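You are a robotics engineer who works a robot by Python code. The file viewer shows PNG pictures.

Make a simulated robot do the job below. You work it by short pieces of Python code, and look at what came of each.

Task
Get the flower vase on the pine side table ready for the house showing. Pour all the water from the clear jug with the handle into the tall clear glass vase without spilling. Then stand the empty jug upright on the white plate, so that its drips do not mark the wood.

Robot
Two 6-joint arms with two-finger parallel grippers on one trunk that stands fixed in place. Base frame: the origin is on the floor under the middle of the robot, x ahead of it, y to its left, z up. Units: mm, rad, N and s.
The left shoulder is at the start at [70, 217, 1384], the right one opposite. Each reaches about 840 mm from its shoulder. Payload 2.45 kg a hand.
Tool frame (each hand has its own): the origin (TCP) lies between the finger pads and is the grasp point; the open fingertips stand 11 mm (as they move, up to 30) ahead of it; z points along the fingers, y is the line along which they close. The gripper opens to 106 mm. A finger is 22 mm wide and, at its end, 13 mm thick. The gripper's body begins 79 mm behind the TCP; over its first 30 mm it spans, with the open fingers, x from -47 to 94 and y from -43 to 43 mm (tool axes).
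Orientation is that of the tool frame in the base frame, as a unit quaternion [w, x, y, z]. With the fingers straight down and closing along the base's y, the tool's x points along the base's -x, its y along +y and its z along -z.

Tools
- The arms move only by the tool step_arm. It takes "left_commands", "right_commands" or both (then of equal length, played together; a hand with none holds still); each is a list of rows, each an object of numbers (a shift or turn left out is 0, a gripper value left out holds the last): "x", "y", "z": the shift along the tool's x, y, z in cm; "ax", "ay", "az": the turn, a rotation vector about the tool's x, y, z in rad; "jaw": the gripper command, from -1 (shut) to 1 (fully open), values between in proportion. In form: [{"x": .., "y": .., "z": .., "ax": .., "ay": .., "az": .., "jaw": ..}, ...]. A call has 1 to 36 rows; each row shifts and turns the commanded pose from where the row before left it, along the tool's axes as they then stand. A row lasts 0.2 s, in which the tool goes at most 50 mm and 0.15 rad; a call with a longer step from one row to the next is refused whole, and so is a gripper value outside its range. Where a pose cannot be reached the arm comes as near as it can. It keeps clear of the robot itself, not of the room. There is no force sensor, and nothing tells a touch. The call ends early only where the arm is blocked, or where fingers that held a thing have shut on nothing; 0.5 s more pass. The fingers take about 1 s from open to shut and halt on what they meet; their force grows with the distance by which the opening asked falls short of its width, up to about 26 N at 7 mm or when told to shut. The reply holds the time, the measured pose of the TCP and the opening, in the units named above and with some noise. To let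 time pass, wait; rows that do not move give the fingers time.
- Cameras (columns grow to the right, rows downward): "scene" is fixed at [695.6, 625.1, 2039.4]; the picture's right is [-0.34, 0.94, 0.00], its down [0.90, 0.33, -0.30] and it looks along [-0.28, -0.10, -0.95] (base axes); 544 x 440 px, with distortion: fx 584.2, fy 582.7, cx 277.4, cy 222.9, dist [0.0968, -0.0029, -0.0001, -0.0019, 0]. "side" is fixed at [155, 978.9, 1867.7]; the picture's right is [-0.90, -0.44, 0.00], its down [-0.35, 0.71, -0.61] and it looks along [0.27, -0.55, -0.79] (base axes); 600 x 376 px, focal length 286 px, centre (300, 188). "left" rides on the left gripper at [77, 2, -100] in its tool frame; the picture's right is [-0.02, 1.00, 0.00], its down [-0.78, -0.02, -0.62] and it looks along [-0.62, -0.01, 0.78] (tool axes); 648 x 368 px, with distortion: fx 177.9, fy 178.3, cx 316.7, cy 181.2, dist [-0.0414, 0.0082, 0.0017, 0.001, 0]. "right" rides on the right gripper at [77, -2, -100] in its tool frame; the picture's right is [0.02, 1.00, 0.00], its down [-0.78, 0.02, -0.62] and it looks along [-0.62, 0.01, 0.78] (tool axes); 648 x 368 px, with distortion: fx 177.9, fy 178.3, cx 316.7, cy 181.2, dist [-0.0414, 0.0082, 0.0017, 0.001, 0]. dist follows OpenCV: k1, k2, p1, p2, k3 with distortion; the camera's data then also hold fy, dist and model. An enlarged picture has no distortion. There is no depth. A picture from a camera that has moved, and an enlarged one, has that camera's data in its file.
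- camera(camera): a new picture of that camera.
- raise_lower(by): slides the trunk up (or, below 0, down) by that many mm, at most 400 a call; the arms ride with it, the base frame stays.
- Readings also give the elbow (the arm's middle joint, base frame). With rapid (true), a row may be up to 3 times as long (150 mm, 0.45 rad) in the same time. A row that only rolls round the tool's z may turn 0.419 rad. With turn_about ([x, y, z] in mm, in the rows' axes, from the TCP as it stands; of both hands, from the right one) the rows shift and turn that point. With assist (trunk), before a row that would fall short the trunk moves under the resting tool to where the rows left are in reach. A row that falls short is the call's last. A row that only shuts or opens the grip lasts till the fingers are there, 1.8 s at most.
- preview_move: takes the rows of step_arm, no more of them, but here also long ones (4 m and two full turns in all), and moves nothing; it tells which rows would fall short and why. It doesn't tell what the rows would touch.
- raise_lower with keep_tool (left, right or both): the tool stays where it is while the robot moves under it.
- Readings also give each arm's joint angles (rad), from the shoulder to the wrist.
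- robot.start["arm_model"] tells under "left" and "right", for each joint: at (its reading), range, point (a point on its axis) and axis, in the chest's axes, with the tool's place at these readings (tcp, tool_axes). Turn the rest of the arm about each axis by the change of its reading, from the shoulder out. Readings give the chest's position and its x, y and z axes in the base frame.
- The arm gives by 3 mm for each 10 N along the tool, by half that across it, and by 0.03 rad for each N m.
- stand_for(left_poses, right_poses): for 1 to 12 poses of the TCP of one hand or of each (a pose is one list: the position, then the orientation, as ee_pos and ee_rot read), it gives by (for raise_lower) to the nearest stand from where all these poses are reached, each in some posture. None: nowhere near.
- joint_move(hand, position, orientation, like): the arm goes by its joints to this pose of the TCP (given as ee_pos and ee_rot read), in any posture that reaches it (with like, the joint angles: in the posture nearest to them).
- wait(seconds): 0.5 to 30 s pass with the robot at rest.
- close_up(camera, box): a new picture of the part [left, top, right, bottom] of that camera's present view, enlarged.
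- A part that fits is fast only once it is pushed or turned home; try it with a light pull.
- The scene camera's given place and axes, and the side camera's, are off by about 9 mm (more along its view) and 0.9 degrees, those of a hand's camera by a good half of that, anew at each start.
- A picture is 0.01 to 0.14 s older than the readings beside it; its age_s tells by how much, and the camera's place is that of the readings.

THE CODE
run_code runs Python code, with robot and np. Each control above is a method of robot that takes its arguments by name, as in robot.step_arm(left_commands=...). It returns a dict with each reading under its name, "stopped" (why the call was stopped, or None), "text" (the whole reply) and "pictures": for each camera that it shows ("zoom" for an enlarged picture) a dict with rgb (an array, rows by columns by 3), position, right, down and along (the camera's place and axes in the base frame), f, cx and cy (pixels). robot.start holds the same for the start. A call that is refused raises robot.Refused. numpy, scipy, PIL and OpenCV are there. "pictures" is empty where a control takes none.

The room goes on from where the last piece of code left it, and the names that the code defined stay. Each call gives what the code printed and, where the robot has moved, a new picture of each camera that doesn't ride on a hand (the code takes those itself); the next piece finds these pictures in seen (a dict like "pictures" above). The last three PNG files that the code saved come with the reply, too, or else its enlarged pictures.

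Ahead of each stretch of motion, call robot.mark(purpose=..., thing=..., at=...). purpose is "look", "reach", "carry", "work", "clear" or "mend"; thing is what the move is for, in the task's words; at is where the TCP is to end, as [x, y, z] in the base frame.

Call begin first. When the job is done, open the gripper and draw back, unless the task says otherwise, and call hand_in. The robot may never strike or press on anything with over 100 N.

Request:
begin()

```text
The code runs in /workdir/runs/start0.
time: 0.0
left_ee_pos: [371.6, 477.2, 1355.2]
left_ee_rot: [-0.001, 0.0, 1.0, 0.0]
left_opening: 105.9
left_joint angles: [0.436, 1.752, 0.0, 1.772, 1.836, -1.962, 0.213]
left_elbow: [71.9, 508.1, 1444.4]
right_ee_pos: [613.8, 10.3, 1381.2]
right_ee_rot: [-0.001, -0.001, 1.0, 0.0]
right_opening: 105.9
right_joint angles: [1.848, -0.368, 0.0, 0.187, 0.11, -2.012, 0.401]
right_elbow: [331.0, -112.1, 1487.6]
trunk travel left (down, up): [-857.0, 83.0]
chest position: [3.9, 3.3, 1383.5]
chest axes: [[1.0, 0.0002, -0.003], [-0.0002, 1.0, -0.002], [0.003, 0.002, 1.0]]
at 0 s; pictures: scene, side
```

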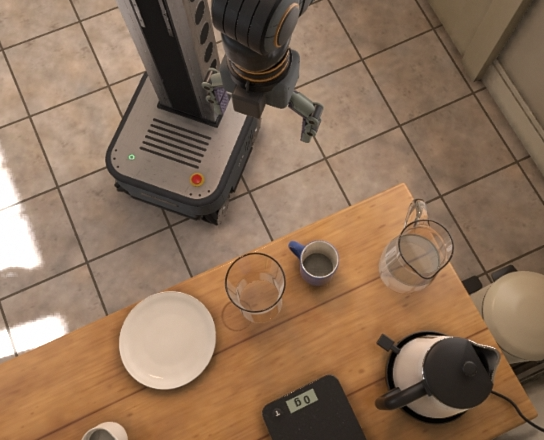

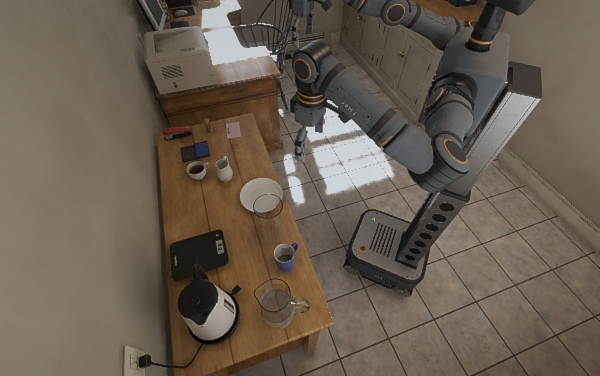

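```python
from PIL import Image
print(robot.start.keys())
for k,v in robot.start.items():
    if k!='pictures': print(k, v)
for k,p in robot.start['pictures'].items():
    print(k, {a:b for a,b in p.items() if a!='rgb'})
z1=robot.close_up(camera='scene', box=[360,180,480,300])
z2=robot.close_up(camera='side', box=[235,260,325,340])
z3=robot.close_up(camera='side', box=[220,165,320,275])
for z in (z1,z2,z3):
    print({a:b for a,b in z['pictures']['zoom'].items() if a!='rgb'}, z['pictures']['zoom']['rgb'].shape)
```

```text
dict_keys(['stopped', 'text', 'time', 'left_ee_pos', 'left_ee_rot', 'left_opening', 'left_joint angles', 'left_elbow', 'right_ee_pos', 'right_ee_rot', 'right_opening', 'right_joint angles', 'right_elbow', 'trunk travel left (down, up)', 'chest position', 'chest axes', 'pictures', 'arm_model'])
stopped None
text time: 0.0
left_ee_pos: [371.6, 477.2, 1355.2]
left_ee_rot: [-0.001, 0.0, 1.0, 0.0]
left_opening: 105.9
left_joint angles: [0.436, 1.752, 0.0, 1.772, 1.836, -1.962, 0.213]
left_elbow: [71.9, 508.1, 1444.4]
right_ee_pos: [613.8, 10.3, 1381.2]
right_ee_rot: [-0.001, -0.001, 1.0, 0.0]
right_opening: 105.9
right_joint angles: [1.848, -0.368, 0.0, 0.187, 0.11, -2.012, 0.401]
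right_elbow: [331.0, -112.1, 1487.6]
trunk travel left (down, up): [-857.0, 83.0]
chest position: [3.9, 3.3, 1383.5]
chest axes: [[1.0, 0.0002, -0.003], [-0.0002, 1.0, -0.002], [0.003, 0.002, 1.0]]
time 0.0
left_ee_pos [371.6, 477.2, 1355.2]
left_ee_rot [-0.001, 0.0, 1.0, 0.0]
left_opening 105.9
left_joint angles [0.436, 1.752, 0.0, 1.772, 1.836, -1.962, 0.213]
left_elbow [71.9, 508.1, 1444.4]
right_ee_pos [613.8, 10.3, 1381.2]
right_ee_rot [-0.001, -0.001, 1.0, 0.0]
right_opening 105.9
right_joint angles [1.848, -0.368, 0.0, 0.187, 0.11, -2.012, 0.401]
right_elbow [331.0, -112.1, 1487.6]
trunk travel left (down, up) [-857.0, 83.0]
chest position [3.9, 3.3, 1383.5]
chest axes [[1.0, 0.0002, -0.003], [-0.0002, 1.0, -0.002], [0.003, 0.002, 1.0]]
arm_model {'left': {'at': [0.43651, 1.75144, 0.0, 1.77203, 1.83626, -1.96088, 0.2138], 'range': [[-1.15192, 2.96706], [-0.40143, 2.56563], [0.0, 0.0], [0.03491, 2.51327], [-2.86234, 2.86234], [-2.00713, 0.95993], [-3.00197, 3.00197]], 'point': [[65.9, 144.8, 0.9], [65.9, 213.9, 1.1], [59.1, 301.7, 15.8], [69.9, 506.5, 62.6], [166.1, 514.6, 109.5], [363.9, 471.3, 193.7], [364.1, 471.5, 138.7]], 'axis': [[0.0, -1.0, -0.002], [0.905, -0.0009, 0.4254], [0.0, 0.0, 0.0], [0.4185, 0.1815, -0.8899], [-0.902, 0.1974, -0.3839], [-0.2121, -0.9772, -0.0042], [-0.0047, -0.0033, 1.0]], 'slides': [False, False, False, False, False, False, False], 'tcp': [364.9, 472.1, -23.3], 'tool_axes': [[-1.0, 0.0, -0.0047], [0.0, 1.0, 0.0033], [0.0047, 0.0033, -1.0]]}, 'right': {'at': [1.84761, -0.36809, 0.0, 0.18605, 0.10926, -2.01219, 0.40212], 'range': [[-1.15192, 2.96706], [-0.40143, 2.56563], [0.0, 0.0], [0.03491, 2.51327], [-2.86234, 2.86234], [-2.00713, 0.95993], [-3.00197, 3.00197]], 'point': [[65.9, -150.5, 0.3], [65.9, -219.5, 0.2], [146.0, -187.4,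 23.3], [324.6, -112.6, 105.5], [423.2, -74.2, 123.5], [605.2, 3.2, 218.2], [605.4, 3.3, 163.2]], 'axis': [[0.0, -1.0, -0.002], [0.2761, 0.002, -0.9611], [0.0, 0.0, 0.0], [0.3459, -0.9332, 0.0975], [0.8301, 0.3528, 0.4317], [0.3915, -0.9202, -0.0008], [0.0043, 0.0027, -1.0]], 'slides': [False, False, False, False, False, False, False], 'tcp': [606.1, 3.8, 1.2], 'tool_axes': [[-1.0, -0.0002, -0.0043], [-0.0002, 1.0, 0.0027], [0.0043, 0.0027, -1.0]]}}
scene {'position': array([ 695.6,  625.1, 2039.4]), 'right': array([-0.3442,  0.9389,  0.    ]), 'down': array([ 0.8955,  0.3282, -0.3005]), 'along': array([-0.2822, -0.1034, -0.9538]), 'f': 584.2, 'cx': 277.4, 'cy': 222.9, 'fy': 582.7, 'dist': array([ 0.0968, -0.0029, -0.0001, -0.0019,  0.    ]), 'model': 'radial', 'age_s': 0.019}
right {'position': array([ 535.1,    8.6, 1480.8]), 'right': array([-0.0216,  0.9998, -0.0014]), 'down': array([0.7841, 0.0178, 0.6203]), 'along': array([ 0.6202,  0.0123, -0.7843]), 'f': 177.9, 'cx': 316.7, 'cy': 181.2, 'fy': 178.3, 'dist': array([-0.0414,  0.0082,  0.0017,  0.001 ,  0.    ]), 'model': 'radial', 'age_s': 0.047}
left {'position': array([ 296.6,  481. , 1454. ]), 'right': array([ 2.130e-02,  9.998e-01, -9.000e-04]), 'down': array([ 0.7837, -0.0162,  0.6209]), 'along': array([ 0.6208, -0.0139, -0.7839]), 'f': 177.9, 'cx': 316.7, 'cy': 181.2, 'fy': 178.3, 'dist': array([-0.0414,  0.0082,  0.0017,  0.001 ,  0.    ]), 'model': 'radial', 'age_s': 0.022}
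side {'position': array([ 155. ,  978.9, 1867.7]), 'right': array([-0.8976, -0.4409,  0.    ]), 'down': array([-0.3496,  0.7116, -0.6094]), 'along': array([ 0.2687, -0.547 , -0.7928]), 'f': 285.6, 'cx': 300.0, 'cy': 188.0, 'age_s': 0.032}
{'position': array([ 695.6,  625.1, 2039.4]), 'right': array([-0.3442,  0.9389,  0.    ]), 'down': array([ 0.8955,  0.3282, -0.3005]), 'along': array([-0.2822, -0.1034, -0.9538]), 'f': 2149.4, 'cx': -248.8, 'cy': 157.9, 'age_s': 0.019} (442, 544, 3)
{'position': array([ 155. ,  978.9, 1867.7]), 'right': array([-0.8976, -0.4409,  0.    ]), 'down': array([-0.3496,  0.7116, -0.6094]), 'along': array([ 0.2687, -0.547 , -0.7928]), 'f': 1342.5, 'cx': 394.0, 'cy': -338.4, 'age_s': 0.032} (376, 600, 3)
{'position': array([ 155. ,  978.9, 1867.7]), 'right': array([-0.8976, -0.4409,  0.    ]), 'down': array([-0.3496,  0.7116, -0.6094]), 'along': array([ 0.2687, -0.547 , -0.7928]), 'f': 976.4, 'cx': 402.5, 'cy': 78.6, 'age_s': 0.032} (376, 600, 3)
at 0 s; pictures: 002_zoom.png, 003_zoom.png, 004_zoom.png
```

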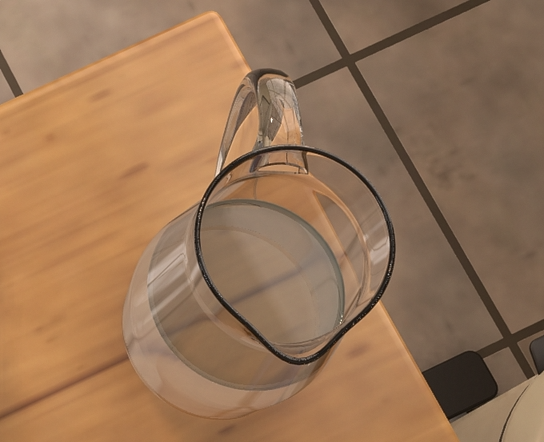

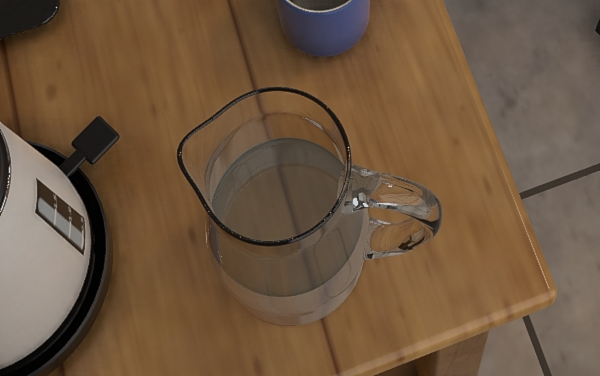

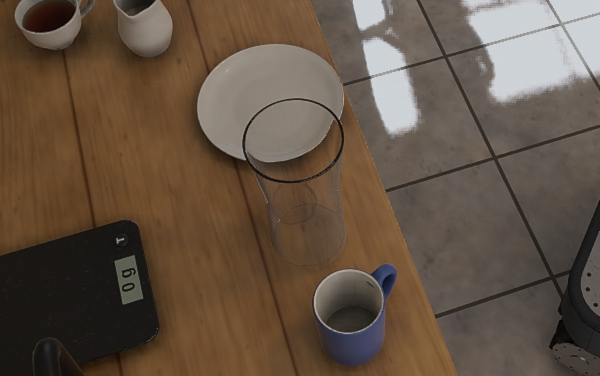

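```python
import cv2
def save(p,name,s=1):
    im=Image.fromarray(p['rgb'] if isinstance(p,dict) else p)
    if s!=1: im=im.resize((int(im.width*s),int(im.height*s)),Image.LANCZOS)
    im.save(name)
S=robot.start['pictures']
save(S['left'],'l.png',2); save(S['right'],'r.png',2); save(S['scene'],'sc.png',2.5)
```

```text
at 0 s; pictures: l.png, r.png, sc.png
```

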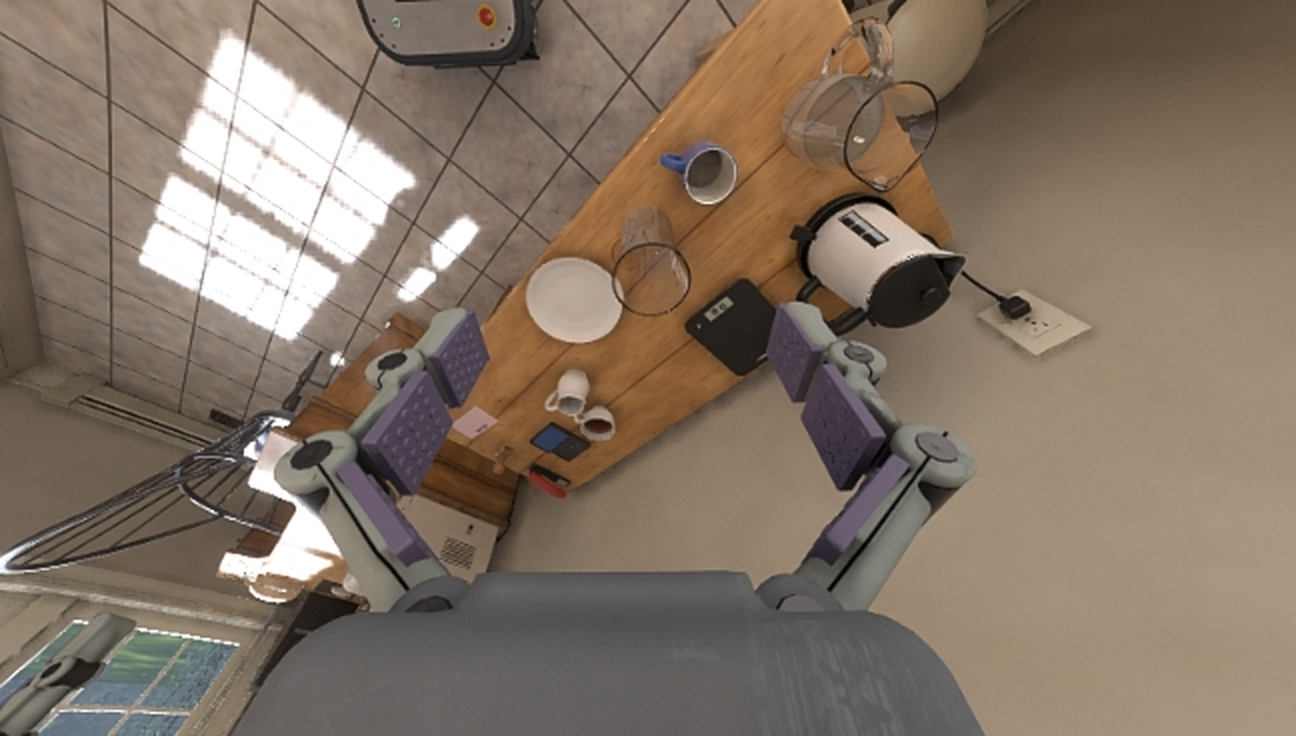

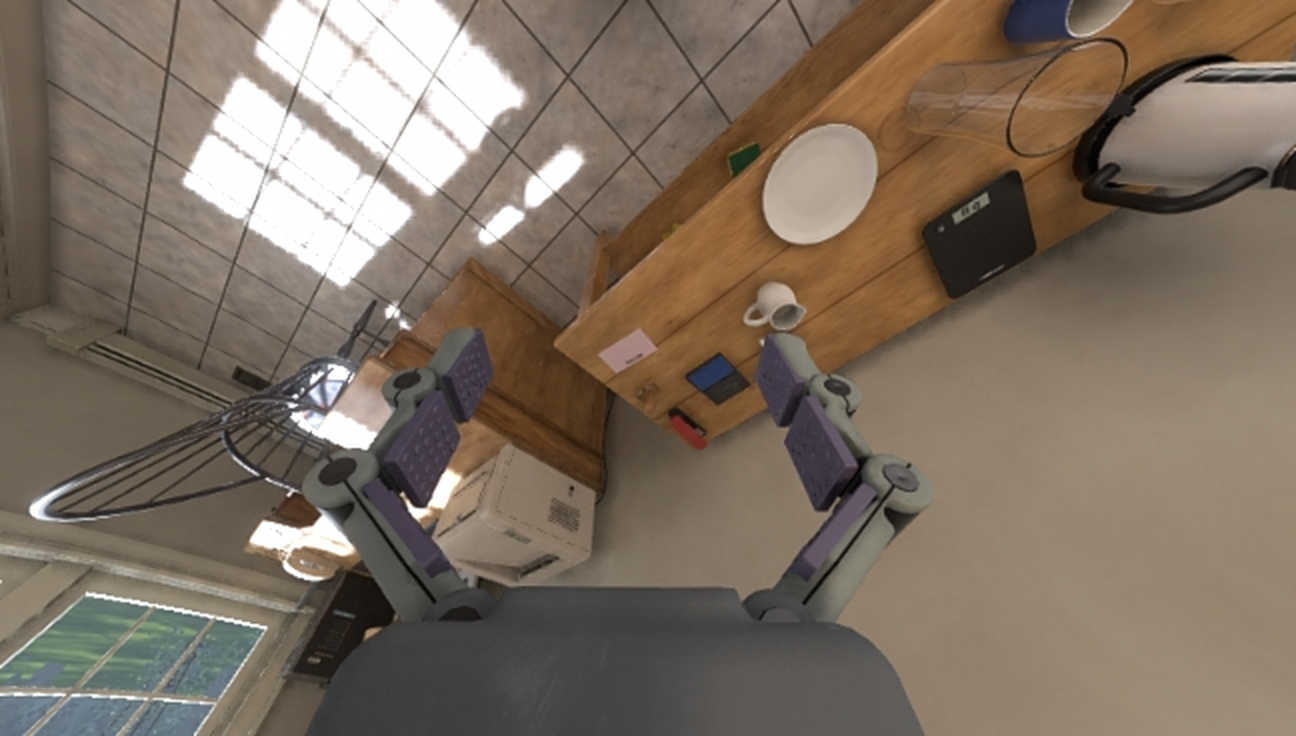

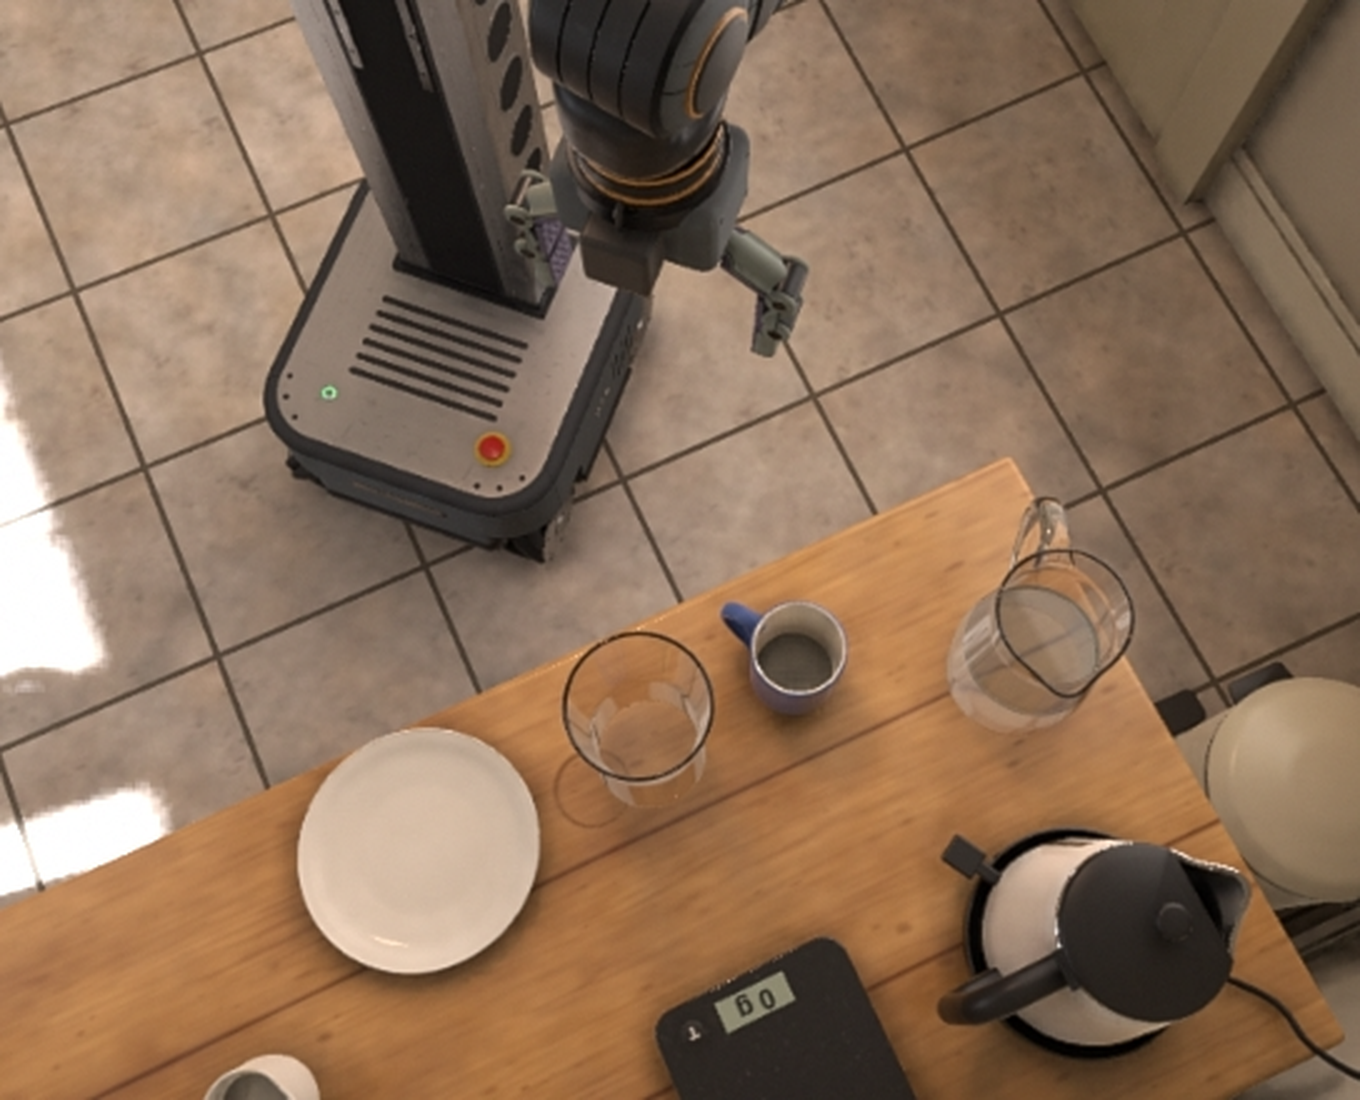

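```python
Z={}
def zoom(name,cam,box,s=2):
    r=robot.close_up(camera=cam,box=box); p=r['pictures']['zoom']; p['cam']=cam; Z[name]=p; save(p,name+'.png',s); return p
for n,z,c in (('sc_jug',z1,'scene'),('si_jug',z2,'side'),('si_vase',z3,'side')):
    Z[n]=z['pictures']['zoom']; Z[n]['cam']=c
zoom('sc_vase','scene',[200,225,350,345])
zoom('l_jug','left',[380,0,490,105])
zoom('l_vase','left',[255,60,385,180])
for n in ('sc_vase','l_jug','l_vase'): print(n,{a:b for a,b in Z[n].items() if a!='rgb'},Z[n]['rgb'].shape)
```

```text
sc_vase {'position': array([ 695.6,  625.1, 2039.4]), 'right': array([-0.3442,  0.9389,  0.    ]), 'down': array([ 0.8955,  0.3282, -0.3005]), 'along': array([-0.2822, -0.1034, -0.9538]), 'f': 2122.2, 'cx': 280.5, 'cy': -4.4, 'age_s': 0.019, 'cam': 'scene'} (442, 544, 3)
l_jug {'position': array([ 296.6,  481. , 1454. ]), 'right': array([ 2.130e-02,  9.998e-01, -9.000e-04]), 'down': array([ 0.7837, -0.0162,  0.6209]), 'along': array([ 0.6208, -0.0139, -0.7839]), 'f': 578.1, 'cx': -77.0, 'cy': 622.8, 'age_s': 0.022, 'cam': 'left'} (372, 648, 3)
l_vase {'position': array([ 296.6,  481. , 1454. ]), 'right': array([ 2.130e-02,  9.998e-01, -9.000e-04]), 'down': array([ 0.7837, -0.0162,  0.6209]), 'along': array([ 0.6208, -0.0139, -0.7839]), 'f': 537.7, 'cx': 314.1, 'cy': 375.6, 'age_s': 0.022, 'cam': 'left'} (372, 648, 3)
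at 0 s; pictures: sc_vase.png, l_jug.png, l_vase.png
```

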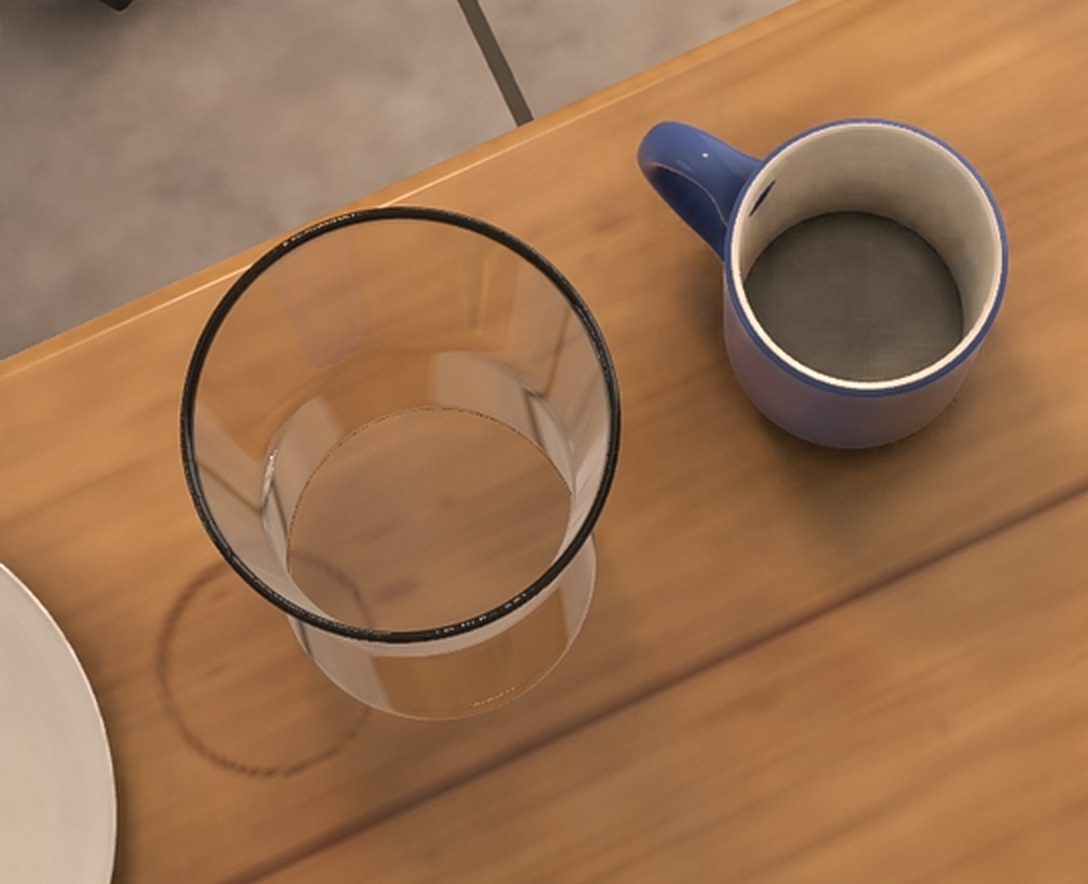

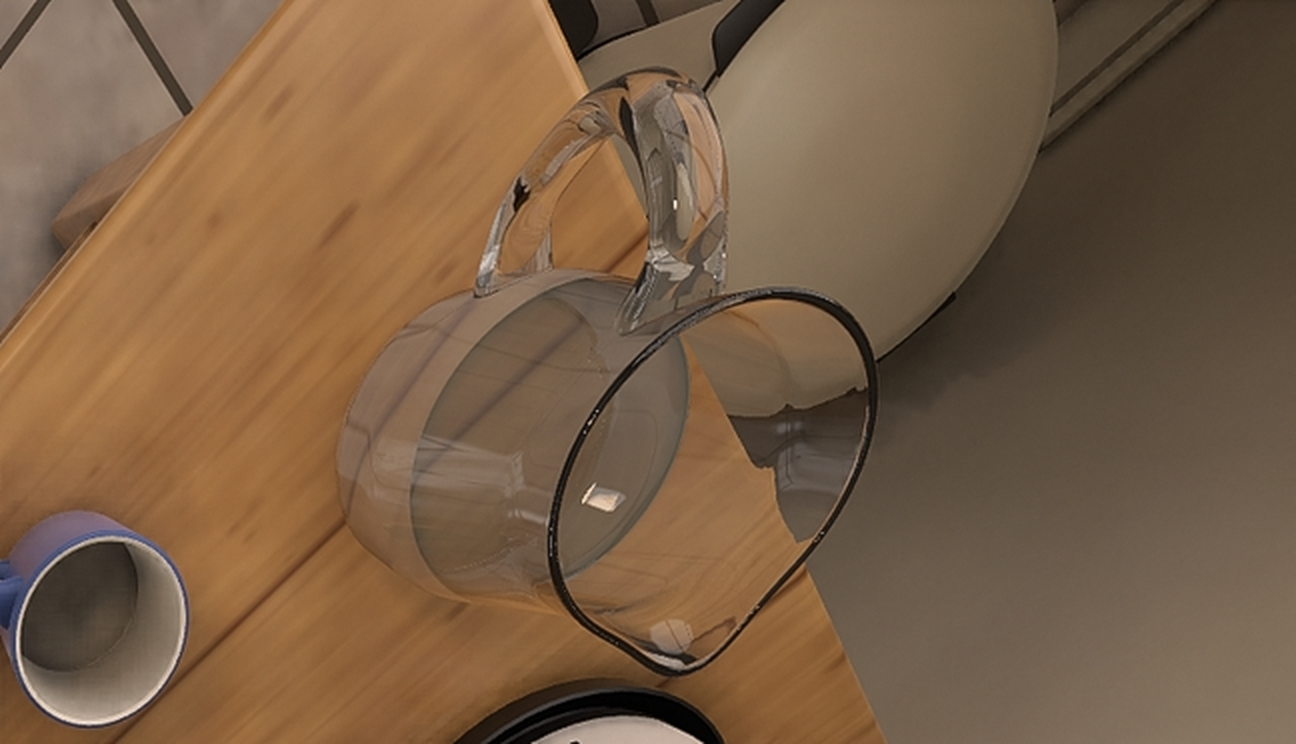

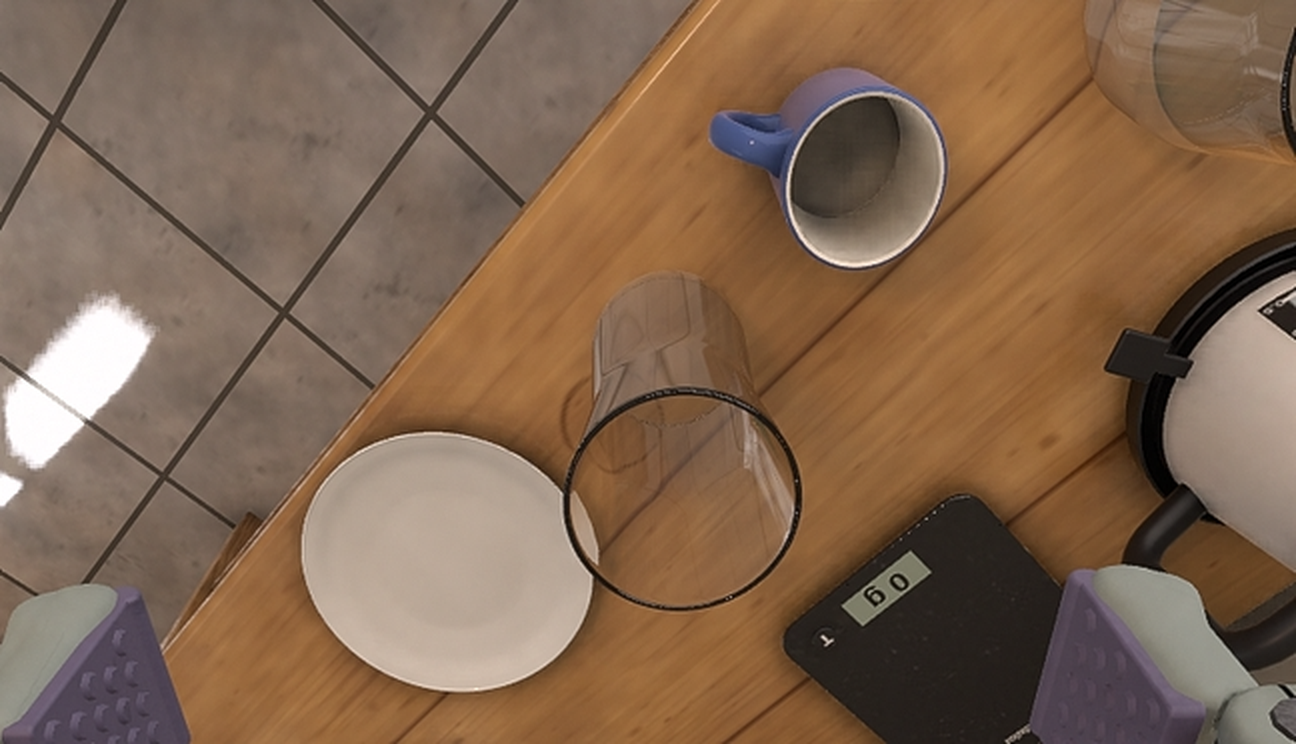

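```python
from scipy.spatial.transform import Rotation as Rot
from scipy.optimize import least_squares
np.set_printoptions(precision=3,suppress=True,linewidth=160)
def Rcam(p):
    R=np.array([p['right'],p['down'],p['along']],float).T
    u,s,vt=np.linalg.svd(R); return u@vt
def norm_pts(p,uv):
    uv=np.atleast_2d(np.array(uv,float))
    K=np.array([[p['f'],0,p['cx']],[0,p.get('fy',p['f']),p['cy']],[0,0,1]])
    if 'dist' in p and p['dist'] is not None:
        n=cv2.undistortPointsIter(uv[:,None,:],K,np.array(p['dist'],float),None,None,(cv2.TERM_CRITERIA_COUNT|cv2.TERM_CRITERIA_EPS,100,1e-9))[:,0,:]
    else: n=(uv-K[:2,2])/[K[0,0],K[1,1]]
    return np.c_[n,np.ones(len(n))]
CORR={c:np.zeros(6) for c in ('scene','side','left','right')}
def pose(p,corr=None):
    corr=CORR if corr is None else corr
    c=corr[p['cam']]; R=Rcam(p)
    return np.array(p['position'],float)+R@c[:3], R@Rot.from_rotvec(c[3:]).as_matrix()
def rays(p,uv,corr=None):
    o,R=pose(p,corr); d=norm_pts(p,uv)@R.T
    return o,d/np.linalg.norm(d,axis=1)[:,None]
def proj(p,X,corr=None):
    o,R=pose(p,corr); Xc=(np.atleast_2d(X)-o)@R
    n=Xc[:,:2]/Xc[:,2:]
    if 'dist' in p and p['dist'] is not None:
        k1,k2,p1,p2,k3=p['dist']; x,y=n.T; r2=x*x+y*y; f=1+k1*r2+k2*r2*r2+k3*r2**3
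        n=np.c_[x*f+2*p1*x*y+p2*(r2+2*x*x), y*f+p1*(r2+2*y*y)+2*p2*x*y]
    return n*[p['f'],p.get('fy',p['f'])]+[p['cx'],p['cy']]
def tri(obs,corr=None):
    A=np.zeros((3,3));b=np.zeros(3);L=[]
    for p,uv in obs:
        o,d=rays(p,uv,corr); d=d[0]; M=np.eye(3)-np.outer(d,d); A+=M; b+=M@o; L.append((o,M))
    X=np.linalg.solve(A,b); return X,[round(float(np.linalg.norm(M@(X-o))),1) for o,M in L]
def onz(p,uv,z,corr=None):
    o,d=rays(p,uv,corr); return o+d*((z-o[2])/d[:,2:])
for c in S: S[c]['cam']=c
print('vase rim',tri([(Z['sc_vase'],(401/2,425/2)),(Z['si_vase'],(293.5,140)),(Z['l_vase'],(682/2,498/2)),(S['right'],(1066/2,98/2))]))
print('spout',tri([(Z['sc_jug'],(299,361)),(Z['si_jug'],(180,152)),(Z['l_jug'],(678/2,672/2))]))
print('corner',tri([(Z['sc_jug'],(215,13)),(Z['si_jug'],(553,292))]))
print('scale T',tri([(S['scene'],(694/2.5,1031/2.5)),(Z['si_vase'],(121,241)),(Z['l_vase'],(826/2,638/2)),(S['right'],(941/2,229/2))]))
print('plate',tri([(S['scene'],(419/2.5,850/2.5)),(Z['si_vase'],(270,103)),(Z['l_vase'],(450/2,562/2)),(S['right'],(820/2,184/2))]))
print('mug',tri([(Z['sc_vase'],(867/2,256/2)),(Z['si_vase'],(348,301)),(Z['l_vase'],(866/2,177/2))]))
zoom('r_vase','right',[370,0,580,130]);
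zoom('sc_scale','scene',[240,330,420,440]);
zoom('si_scale','side',[160,215,260,305]);
```

```text
vase rim (array([516.797, 504.728, 990.938]), [13.3, 4.6, 4.4, 9.7])
spout (array([398.104, 793.469, 991.432]), [11.4, 2.5, 9.6])
corner (array([153.914, 724.304, 827.752]), [1.0, 1.0])
scale T (array([719.342, 617.899, 790.837]), [19.6, 2.1, 2.9, 16.6])
plate (array([658.038, 352.73 , 786.522]), [14.4, 7.0, 4.9, 9.2])
mug (array([402.295, 599.355, 887.403]), [8.7, 4.3, 8.6])
at 0 s; pictures: r_vase.png, sc_scale.png, si_scale.png
```

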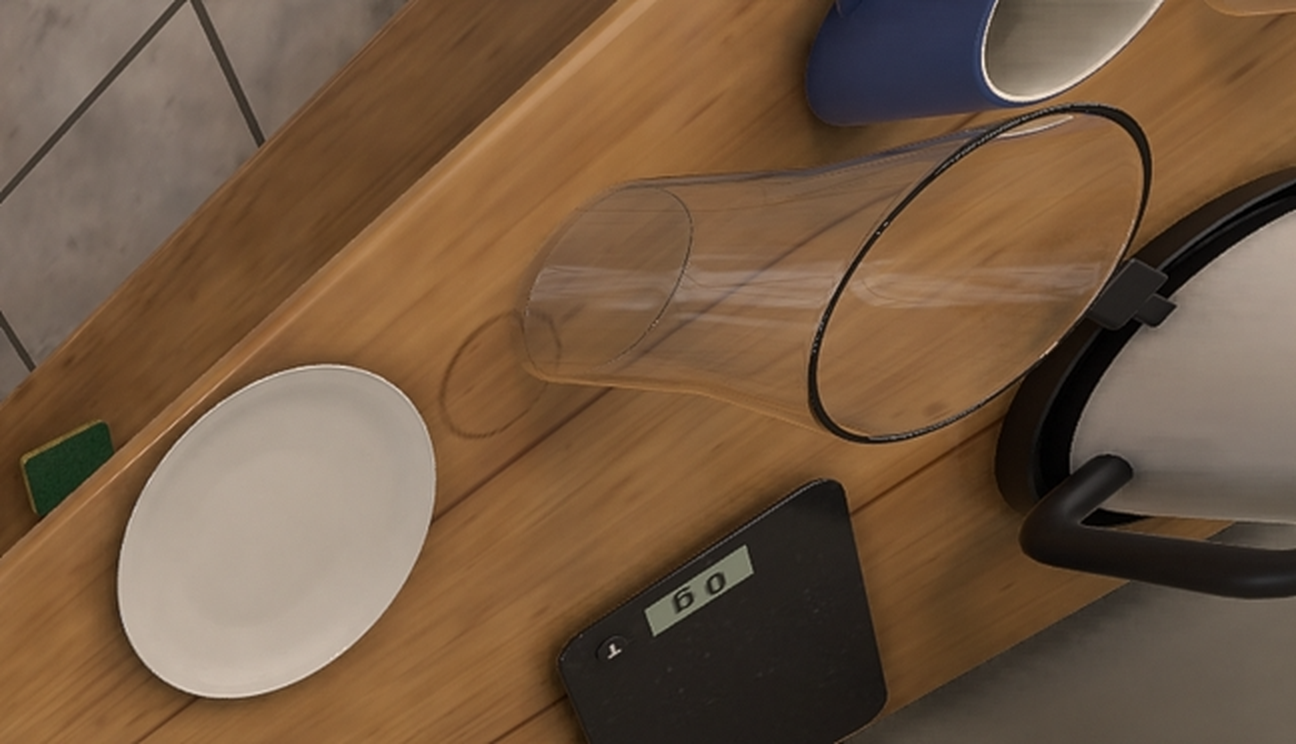

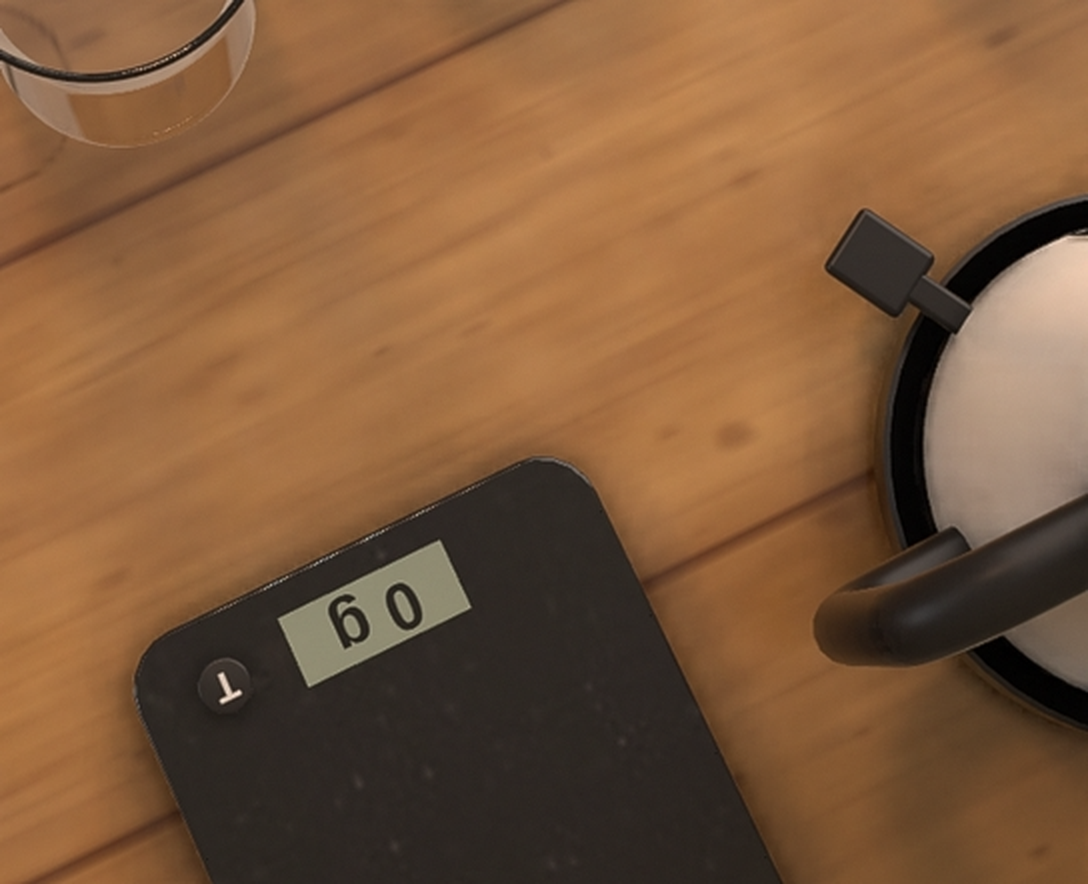

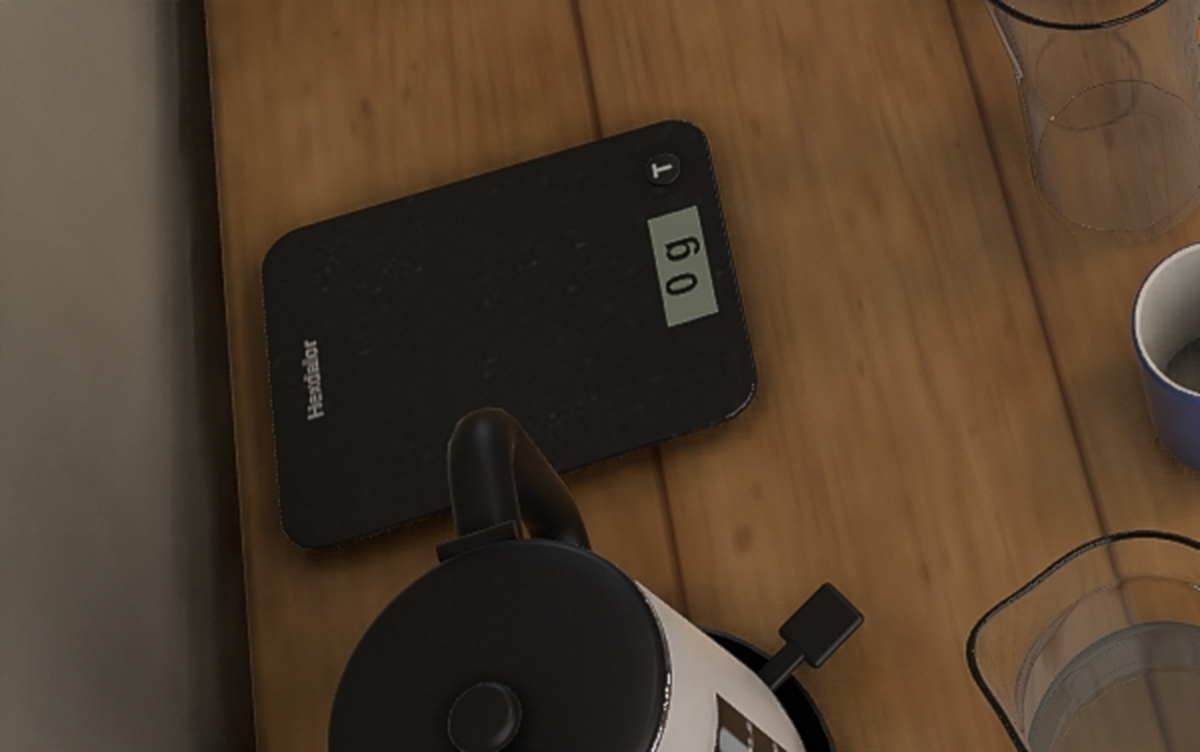

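```python
def ortho(p,z,x0,x1,y0,y1,res,corr=None):
    xs=np.arange(x0,x1,res); ys=np.arange(y0,y1,res)
    X,Y=np.meshgrid(xs,ys,indexing='ij')
    P=np.c_[X.ravel(),Y.ravel(),np.full(X.size,z)]
    o,R=pose(p,corr); Xc=(P-o)@R
    uv=proj(p,P,corr); uv[(Xc[:,2]<=0)|(np.linalg.norm(Xc[:,:2],axis=1)>2.6*Xc[:,2])]=-10
    uv=uv.reshape(len(xs),len(ys),2).astype(np.float32)
    return cv2.remap(p['rgb'],uv[...,0],uv[...,1],cv2.INTER_LINEAR)
ims=[ortho(S[c],0,-900,1700,-1400,1200,4) for c in ('scene','side','left','right')]
save(np.vstack([np.hstack(ims[:2]),np.hstack(ims[2:])]),'o.png')
```

```text
at 0 s; pictures: o.png
```

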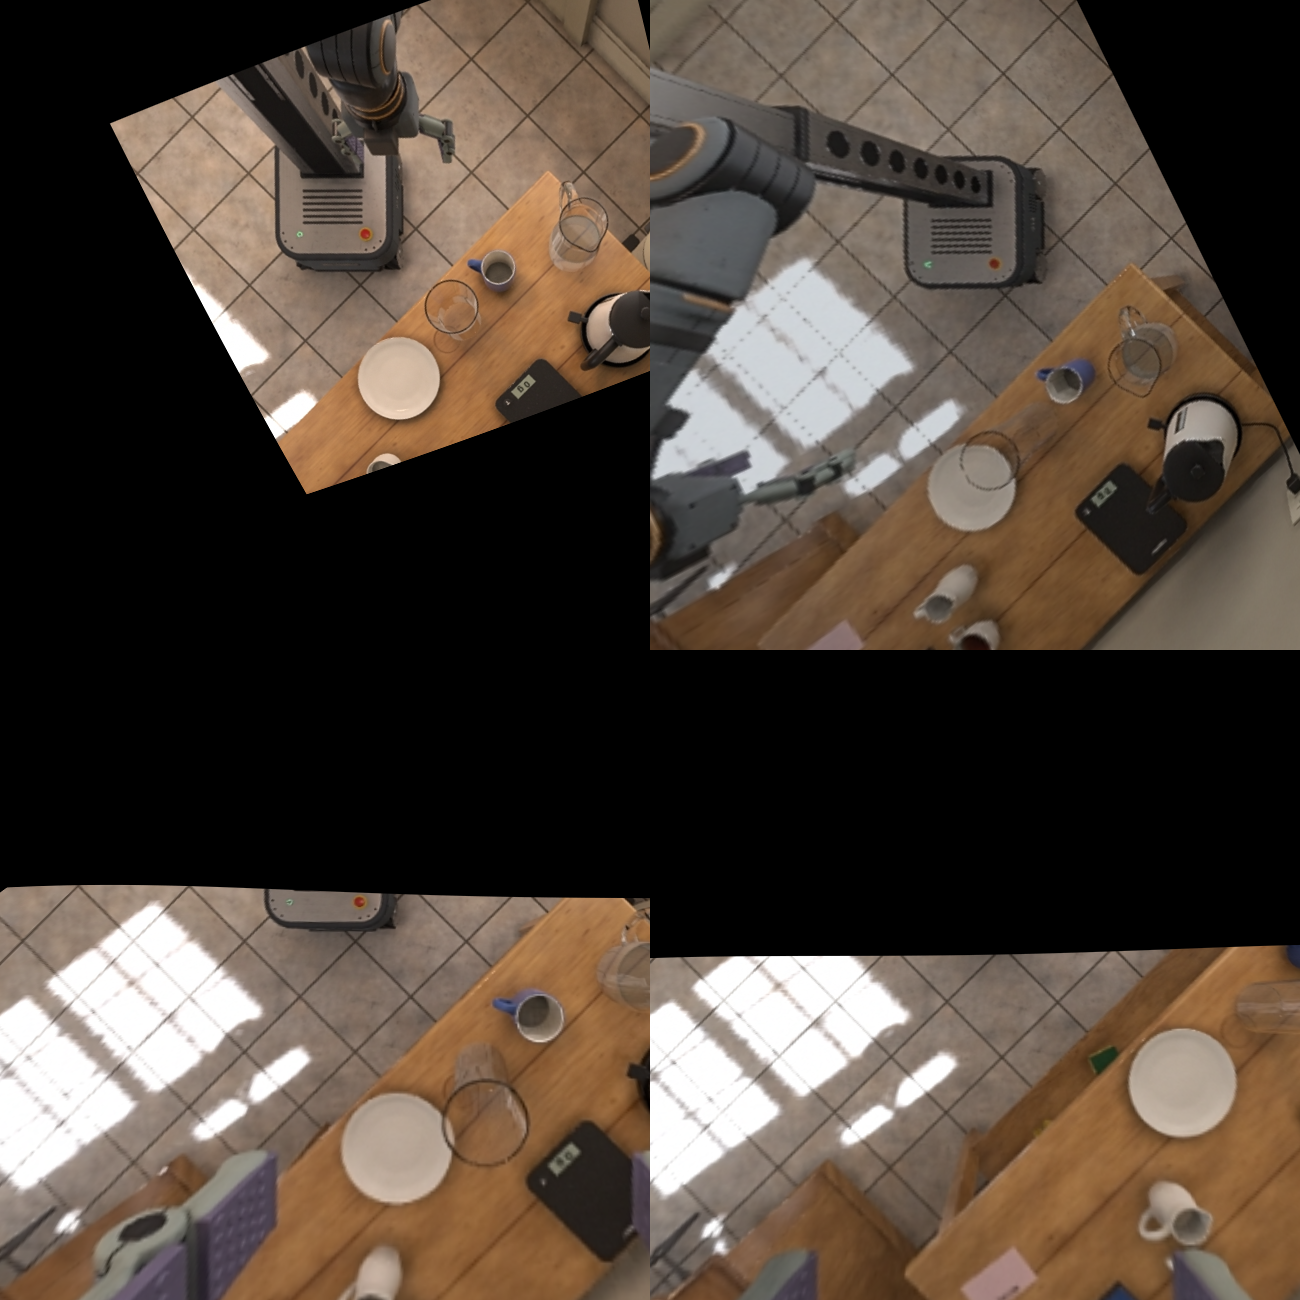

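```python
pts=np.array([(906,150),(1000,314),(813,396),(1103,491),(1186,232),(1084,74),(1295,404),(423,566),(217,657),(144,467),(76,290),(199,51),(272,215)])/2.5
P=onz(S['scene'],pts-0.3,0)[:,:2]; print(P)
a=P[1]-P[0]; b=P[4]-P[1]
ij=np.round(np.linalg.solve(np.c_[a,b],(P-P[1]).T).T); print(ij.T)
def grid(g,ij):
    c,s=np.cos(g[2]),np.sin(g[2]); ij=np.atleast_2d(ij)
    return np.c_[g[0]+c*ij[:,0]*g[3]-s*ij[:,1]*g[4], g[1]+s*ij[:,0]*g[3]+c*ij[:,1]*g[4], np.zeros(len(ij))]
G=least_squares(lambda g:(grid(g,ij)[:,:2]-P).ravel(),[*P[1],np.arctan2(a[1],a[0]),300,300]).x; print(G)
def zq(name,cam,box):
    r=robot.close_up(camera=cam,box=box); p=r['pictures']['zoom']; p['cam']=cam; Z[name]=p; return p
zq('sc_f1','scene',[280,10,544,220]);zq('sc_f2','scene',[0,100,270,320]);zq('sc_f3','scene',[0,0,200,160])
zq('si_f1','side',[280,110,430,240]);zq('si_f2','side',[310,240,520,376]);zq('si_f3','side',[440,190,600,376])
zq('l_f1','left',[170,0,370,140]);zq('l_f2','left',[40,0,220,170]);
zq('r_f1','right',[220,0,420,140]);zq('r_f2','right',[50,0,240,170]);
def findcross(p,ij0,half=75,res=2):
    # local patch in grid axes
    c,s=np.cos(G[2]),np.sin(G[2]); X0=grid(G,ij0)[0]
    t=np.arange(-half,half+1,res); A,B=np.meshgrid(t,t,indexing='ij')
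    Pw=X0+np.c_[c*A.ravel()-s*B.ravel(), s*A.ravel()+c*B.ravel(), 0*A.ravel()]
    o,R=pose(p)
    if ((Pw-o)@R)[:,2].min()<100: return None
    uv=proj(p,Pw); h,w=p['rgb'].shape[:2]
    if uv.min()<0 or uv[:,0].max()>w-1 or uv[:,1].max()>h-1: return None
    uv=uv.reshape(len(t),len(t),2).astype(np.float32)
    im=cv2.remap(p['rgb'],uv[...,0],uv[...,1],cv2.INTER_LINEAR); g=np.log(im.astype(np.float32).mean(2)+5)
    out=[];sc=[]
    for ax in (0,1):
        gg=g if ax==0 else g.T
        rid=(np.roll(gg,4,0)+np.roll(gg,-4,0))/2-gg
        rid=cv2.GaussianBlur(rid,(0,0),1); pr=np.percentile(rid,30,axis=1); pr[:8]=0;pr[-8:]=0
        k=int(pr.argmax()); pm=np.median(rid,axis=1); 
        if k<3: return None
        wv=np.clip(pm[k-3:k+4],0,None); 
        out.append((t[k-3:k+4]*wv).sum()/(wv.sum()+1e-9)); sc.append(pr[k])
    Xf=X0+np.array([c*out[0]-s*out[1],s*out[0]+c*out[1],0])
    return proj(p,Xf)[0],out,sc,im
FO=[];tiles=[]
for n in [k for k in Z if '_f' in k]:
    for i in range(-8,9):
        for j in range(-10,6):
            r=findcross(Z[n],(i,j))
            if r and min(r[2])>0.07:
                FO.append((n,(i,j),r[0])); print(n,i,j,np.round(r[1],1),np.round(r[2],2))
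```

```text
[[-664.072  485.825]
 [-439.259  709.566]
 [-211.87   484.165]
 [-213.007  934.844]
 [-669.739  938.015]
 [-890.856  711.318]
 [-442.779 1162.508]
 [ 239.599   37.583]
 [ 463.351 -179.866]
 [ 238.523 -403.793]
 [  13.383 -624.812]
 [-436.922 -634.443]
 [-208.843 -406.24 ]]
[[-1.  0. -0.  1. -0. -1.  1.  0.  0. -1. -2. -3. -2.]
 [-0.  0. -1.  0.  1.  1.  1. -3. -4. -4. -4. -3. -3.]]
[-439.856  712.213    0.79   317.116  317.204]
sc_f1 -1 0 [-2.5 -0.6] [0.57 0.58]
sc_f1 -1 1 [-4.1  3.6] [0.37 0.48]
sc_f1 0 -1 [ 0.2 -5.2] [0.52 0.54]
sc_f1 0 0 [-0.6 -3.2] [0.57 0.57]
sc_f1 0 1 [-1.3  0.5] [0.52 0.53]
sc_f1 1 0 [ 0.6 -5.8] [0.53 0.51]
sc_f2 -1 -4 [3.9 1.5] [0.54 0.57]
sc_f2 0 -4 [1.9 0.4] [0.55 0.55]
sc_f2 0 -3 [ 1.3 -3.5] [0.58 0.56]
sc_f3 -3 -3 [2.8 1.2] [0.55 0.56]
sc_f3 -2 -4 [5.9 2.6] [0.55 0.52]
sc_f3 -2 -3 [ 3.3 -0.3] [0.52 0.55]
si_f1 -4 -6 [ 31.  -42.4] [0.26 0.18]
si_f1 -2 -6 [ 24.9 -39. ] [0.37 0.33]
si_f1 -2 -5 [ 23.5 -42.3] [0.38 0.36]
si_f1 -2 -4 [ 22.1 -45. ] [0.57 0.52]
si_f1 -1 -6 [ 21.7 -37.1] [0.39 0.35]
si_f1 -1 -5 [ 20.2 -40.3] [0.39 0.37]
si_f1 -1 -4 [ 18.8 -43.1] [0.54 0.58]
si_f1 0 -7 [ 20.  -31.5] [0.56 0.47]
si_f1 0 -5 [ 16.7 -37.7] [0.56 0.48]
si_f1 0 -4 [ 15.2 -41.1] [0.61 0.56]
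si_f2 -2 -2 [ 19.3 -51.7] [0.56 0.58]
si_f2 -2 -1 [ 17.9 -55.2] [0.55 0.56]
si_f2 -1 -1 [ 14.3 -53.6] [0.61 0.63]
si_f2 0 -2 [ 12.2 -48.1] [0.57 0.53]
si_f2 0 -1 [ 10.7 -51.8] [0.57 0.56]
si_f3 -5 -2 [ 28.4 -57.6] [0.42 0.51]
si_f3 -4 -3 [ 26.8 -52.8] [0.44 0.51]
si_f3 -4 -2 [ 25.4 -55.9] [0.48 0.52]
si_f3 -4 -1 [ 24.1 -59. ] [0.46 0.5 ]
si_f3 -3 -2 [ 22.5 -54.1] [0.51 0.53]
si_f3 -3 -1 [ 20.8 -57.6] [0.52 0.55]
si_f3 -3 0 [ 19.5 -60.9] [0.6  0.44]
si_f3 -2 -2 [ 19.  -52.3] [0.52 0.56]
si_f3 -2 -1 [ 17.7 -55.7] [0.54 0.54]
si_f3 -1 -4 [ 18.7 -44.1] [0.47 0.46]
si_f3 -1 -1 [ 14.2 -54. ] [0.59 0.61]
si_f3 0 -4 [ 15.3 -42.1] [0.54 0.45]
si_f3 0 -2 [ 12.2 -48.6] [0.55 0.54]
si_f3 0 -1 [ 10.6 -52.3] [0.57 0.55]
l_f1 -1 -5 [  5.2 -26.9] [0.33 0.32]
l_f1 -1 -4 [  6.9 -30.1] [0.56 0.57]
l_f1 0 -5 [  1.4 -27.8] [0.53 0.53]
l_f1 0 -4 [  3.5 -31.6] [0.58 0.57]
l_f1 0 -3 [  5.3 -35.7] [0.23 0.52]
l_f1 1 -4 [ -0.2 -33.1] [0.56 0.63]
l_f1 1 -3 [  1.8 -37. ] [0.56 0.61]
l_f1 1 -2 [  3.8 -40.6] [0.59 0.6 ]
l_f2 -3 -9 [ 4.1 -9. ] [0.57 0.39]
l_f2 -3 -8 [  6.  -12.9] [0.59 0.5 ]
l_f2 -3 -7 [  7.6 -16.7] [0.58 0.55]
l_f2 -3 -6 [  9.7 -20.2] [0.52 0.54]
l_f2 -2 -9 [  0.8 -10.2] [0.58 0.34]
l_f2 -2 -8 [  2.3 -14.4] [0.53 0.32]
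l_f2 -2 -7 [  4.5 -18.4] [0.44 0.39]
l_f2 -2 -6 [  6.3 -22.1] [0.45 0.44]
l_f2 -2 -5 [  8.2 -25.7] [0.44 0.45]
l_f2 -1 -8 [ -0.9 -15.8] [0.41 0.24]
l_f2 -1 -7 [  1.  -19.4] [0.44 0.34]
l_f2 -1 -6 [  2.8 -23.4] [0.51 0.42]
l_f2 -1 -5 [  4.9 -27.1] [0.47 0.46]
l_f2 -1 -4 [  6.8 -30.4] [0.58 0.6 ]
l_f2 0 -7 [ -2.7 -20.4] [0.63 0.45]
l_f2 0 -6 [ -0.8 -24.3] [0.61 0.5 ]
l_f2 0 -5 [  1.3 -28.1] [0.57 0.5 ]
l_f2 0 -4 [  3.3 -31.9] [0.61 0.56]
l_f2 0 -3 [  5.1 -35.7] [0.25 0.56]
l_f2 1 -5 [ -2.4 -29.7] [0.62 0.55]
l_f2 1 -4 [ -0.4 -33.6] [0.58 0.63]
r_f1 -1 -5 [  8.7 -48.2] [0.4  0.37]
r_f1 0 -7 [ -2.1 -50.1] [0.56 0.52]
r_f1 0 -6 [  1.8 -50. ] [0.55 0.52]
r_f1 0 -5 [  5.8 -51. ] [0.5  0.53]
r_f1 0 -4 [  9.7 -53.5] [0.55 0.55]
r_f1 1 -5 [  2.9 -54.3] [0.58 0.58]
r_f1 1 -4 [  6.  -56.9] [0.54 0.6 ]
r_f1 1 -3 [  9.3 -60.7] [0.58 0.5 ]
r_f2 -3 -10 [-16.5 -51.1] [0.58 0.4 ]
r_f2 -3 -9 [-10.6 -46.6] [0.54 0.44]
r_f2 -3 -8 [ -4.5 -43.3] [0.53 0.55]
r_f2 -3 -7 [  1.5 -41.4] [0.52 0.56]
r_f2 -2 -10 [-15.8 -53.8] [0.52 0.31]
r_f2 -2 -9 [-10.4 -49.5] [0.56 0.42]
r_f2 -2 -8 [ -5.2 -46.7] [0.47 0.38]
r_f2 -2 -7 [  0.3 -44.6] [0.39 0.42]
r_f2 -2 -6 [  5.5 -44.4] [0.39 0.44]
r_f2 -1 -9 [-10.5 -52.4] [0.59 0.4 ]
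r_f2 -1 -8 [ -5.7 -49.5] [0.4  0.32]
r_f2 -1 -7 [ -1.1 -47.7] [0.45 0.38]
r_f2 -1 -6 [  3.4 -47.5] [0.48 0.44]
r_f2 -1 -5 [  8.1 -48.3] [0.44 0.44]
r_f2 0 -8 [ -6.5 -52.1] [0.57 0.41]
r_f2 0 -7 [ -2.7 -50.3] [0.57 0.49]
r_f2 0 -6 [  1.3 -50.2] [0.58 0.49]
r_f2 0 -5 [  5.3 -51. ] [0.53 0.53]
r_f2 1 -6 [ -1.1 -53.2] [0.59 0.53]
at 0 s; pictures: 018_zoom.png, 019_zoom.png, 020_zoom.png
```

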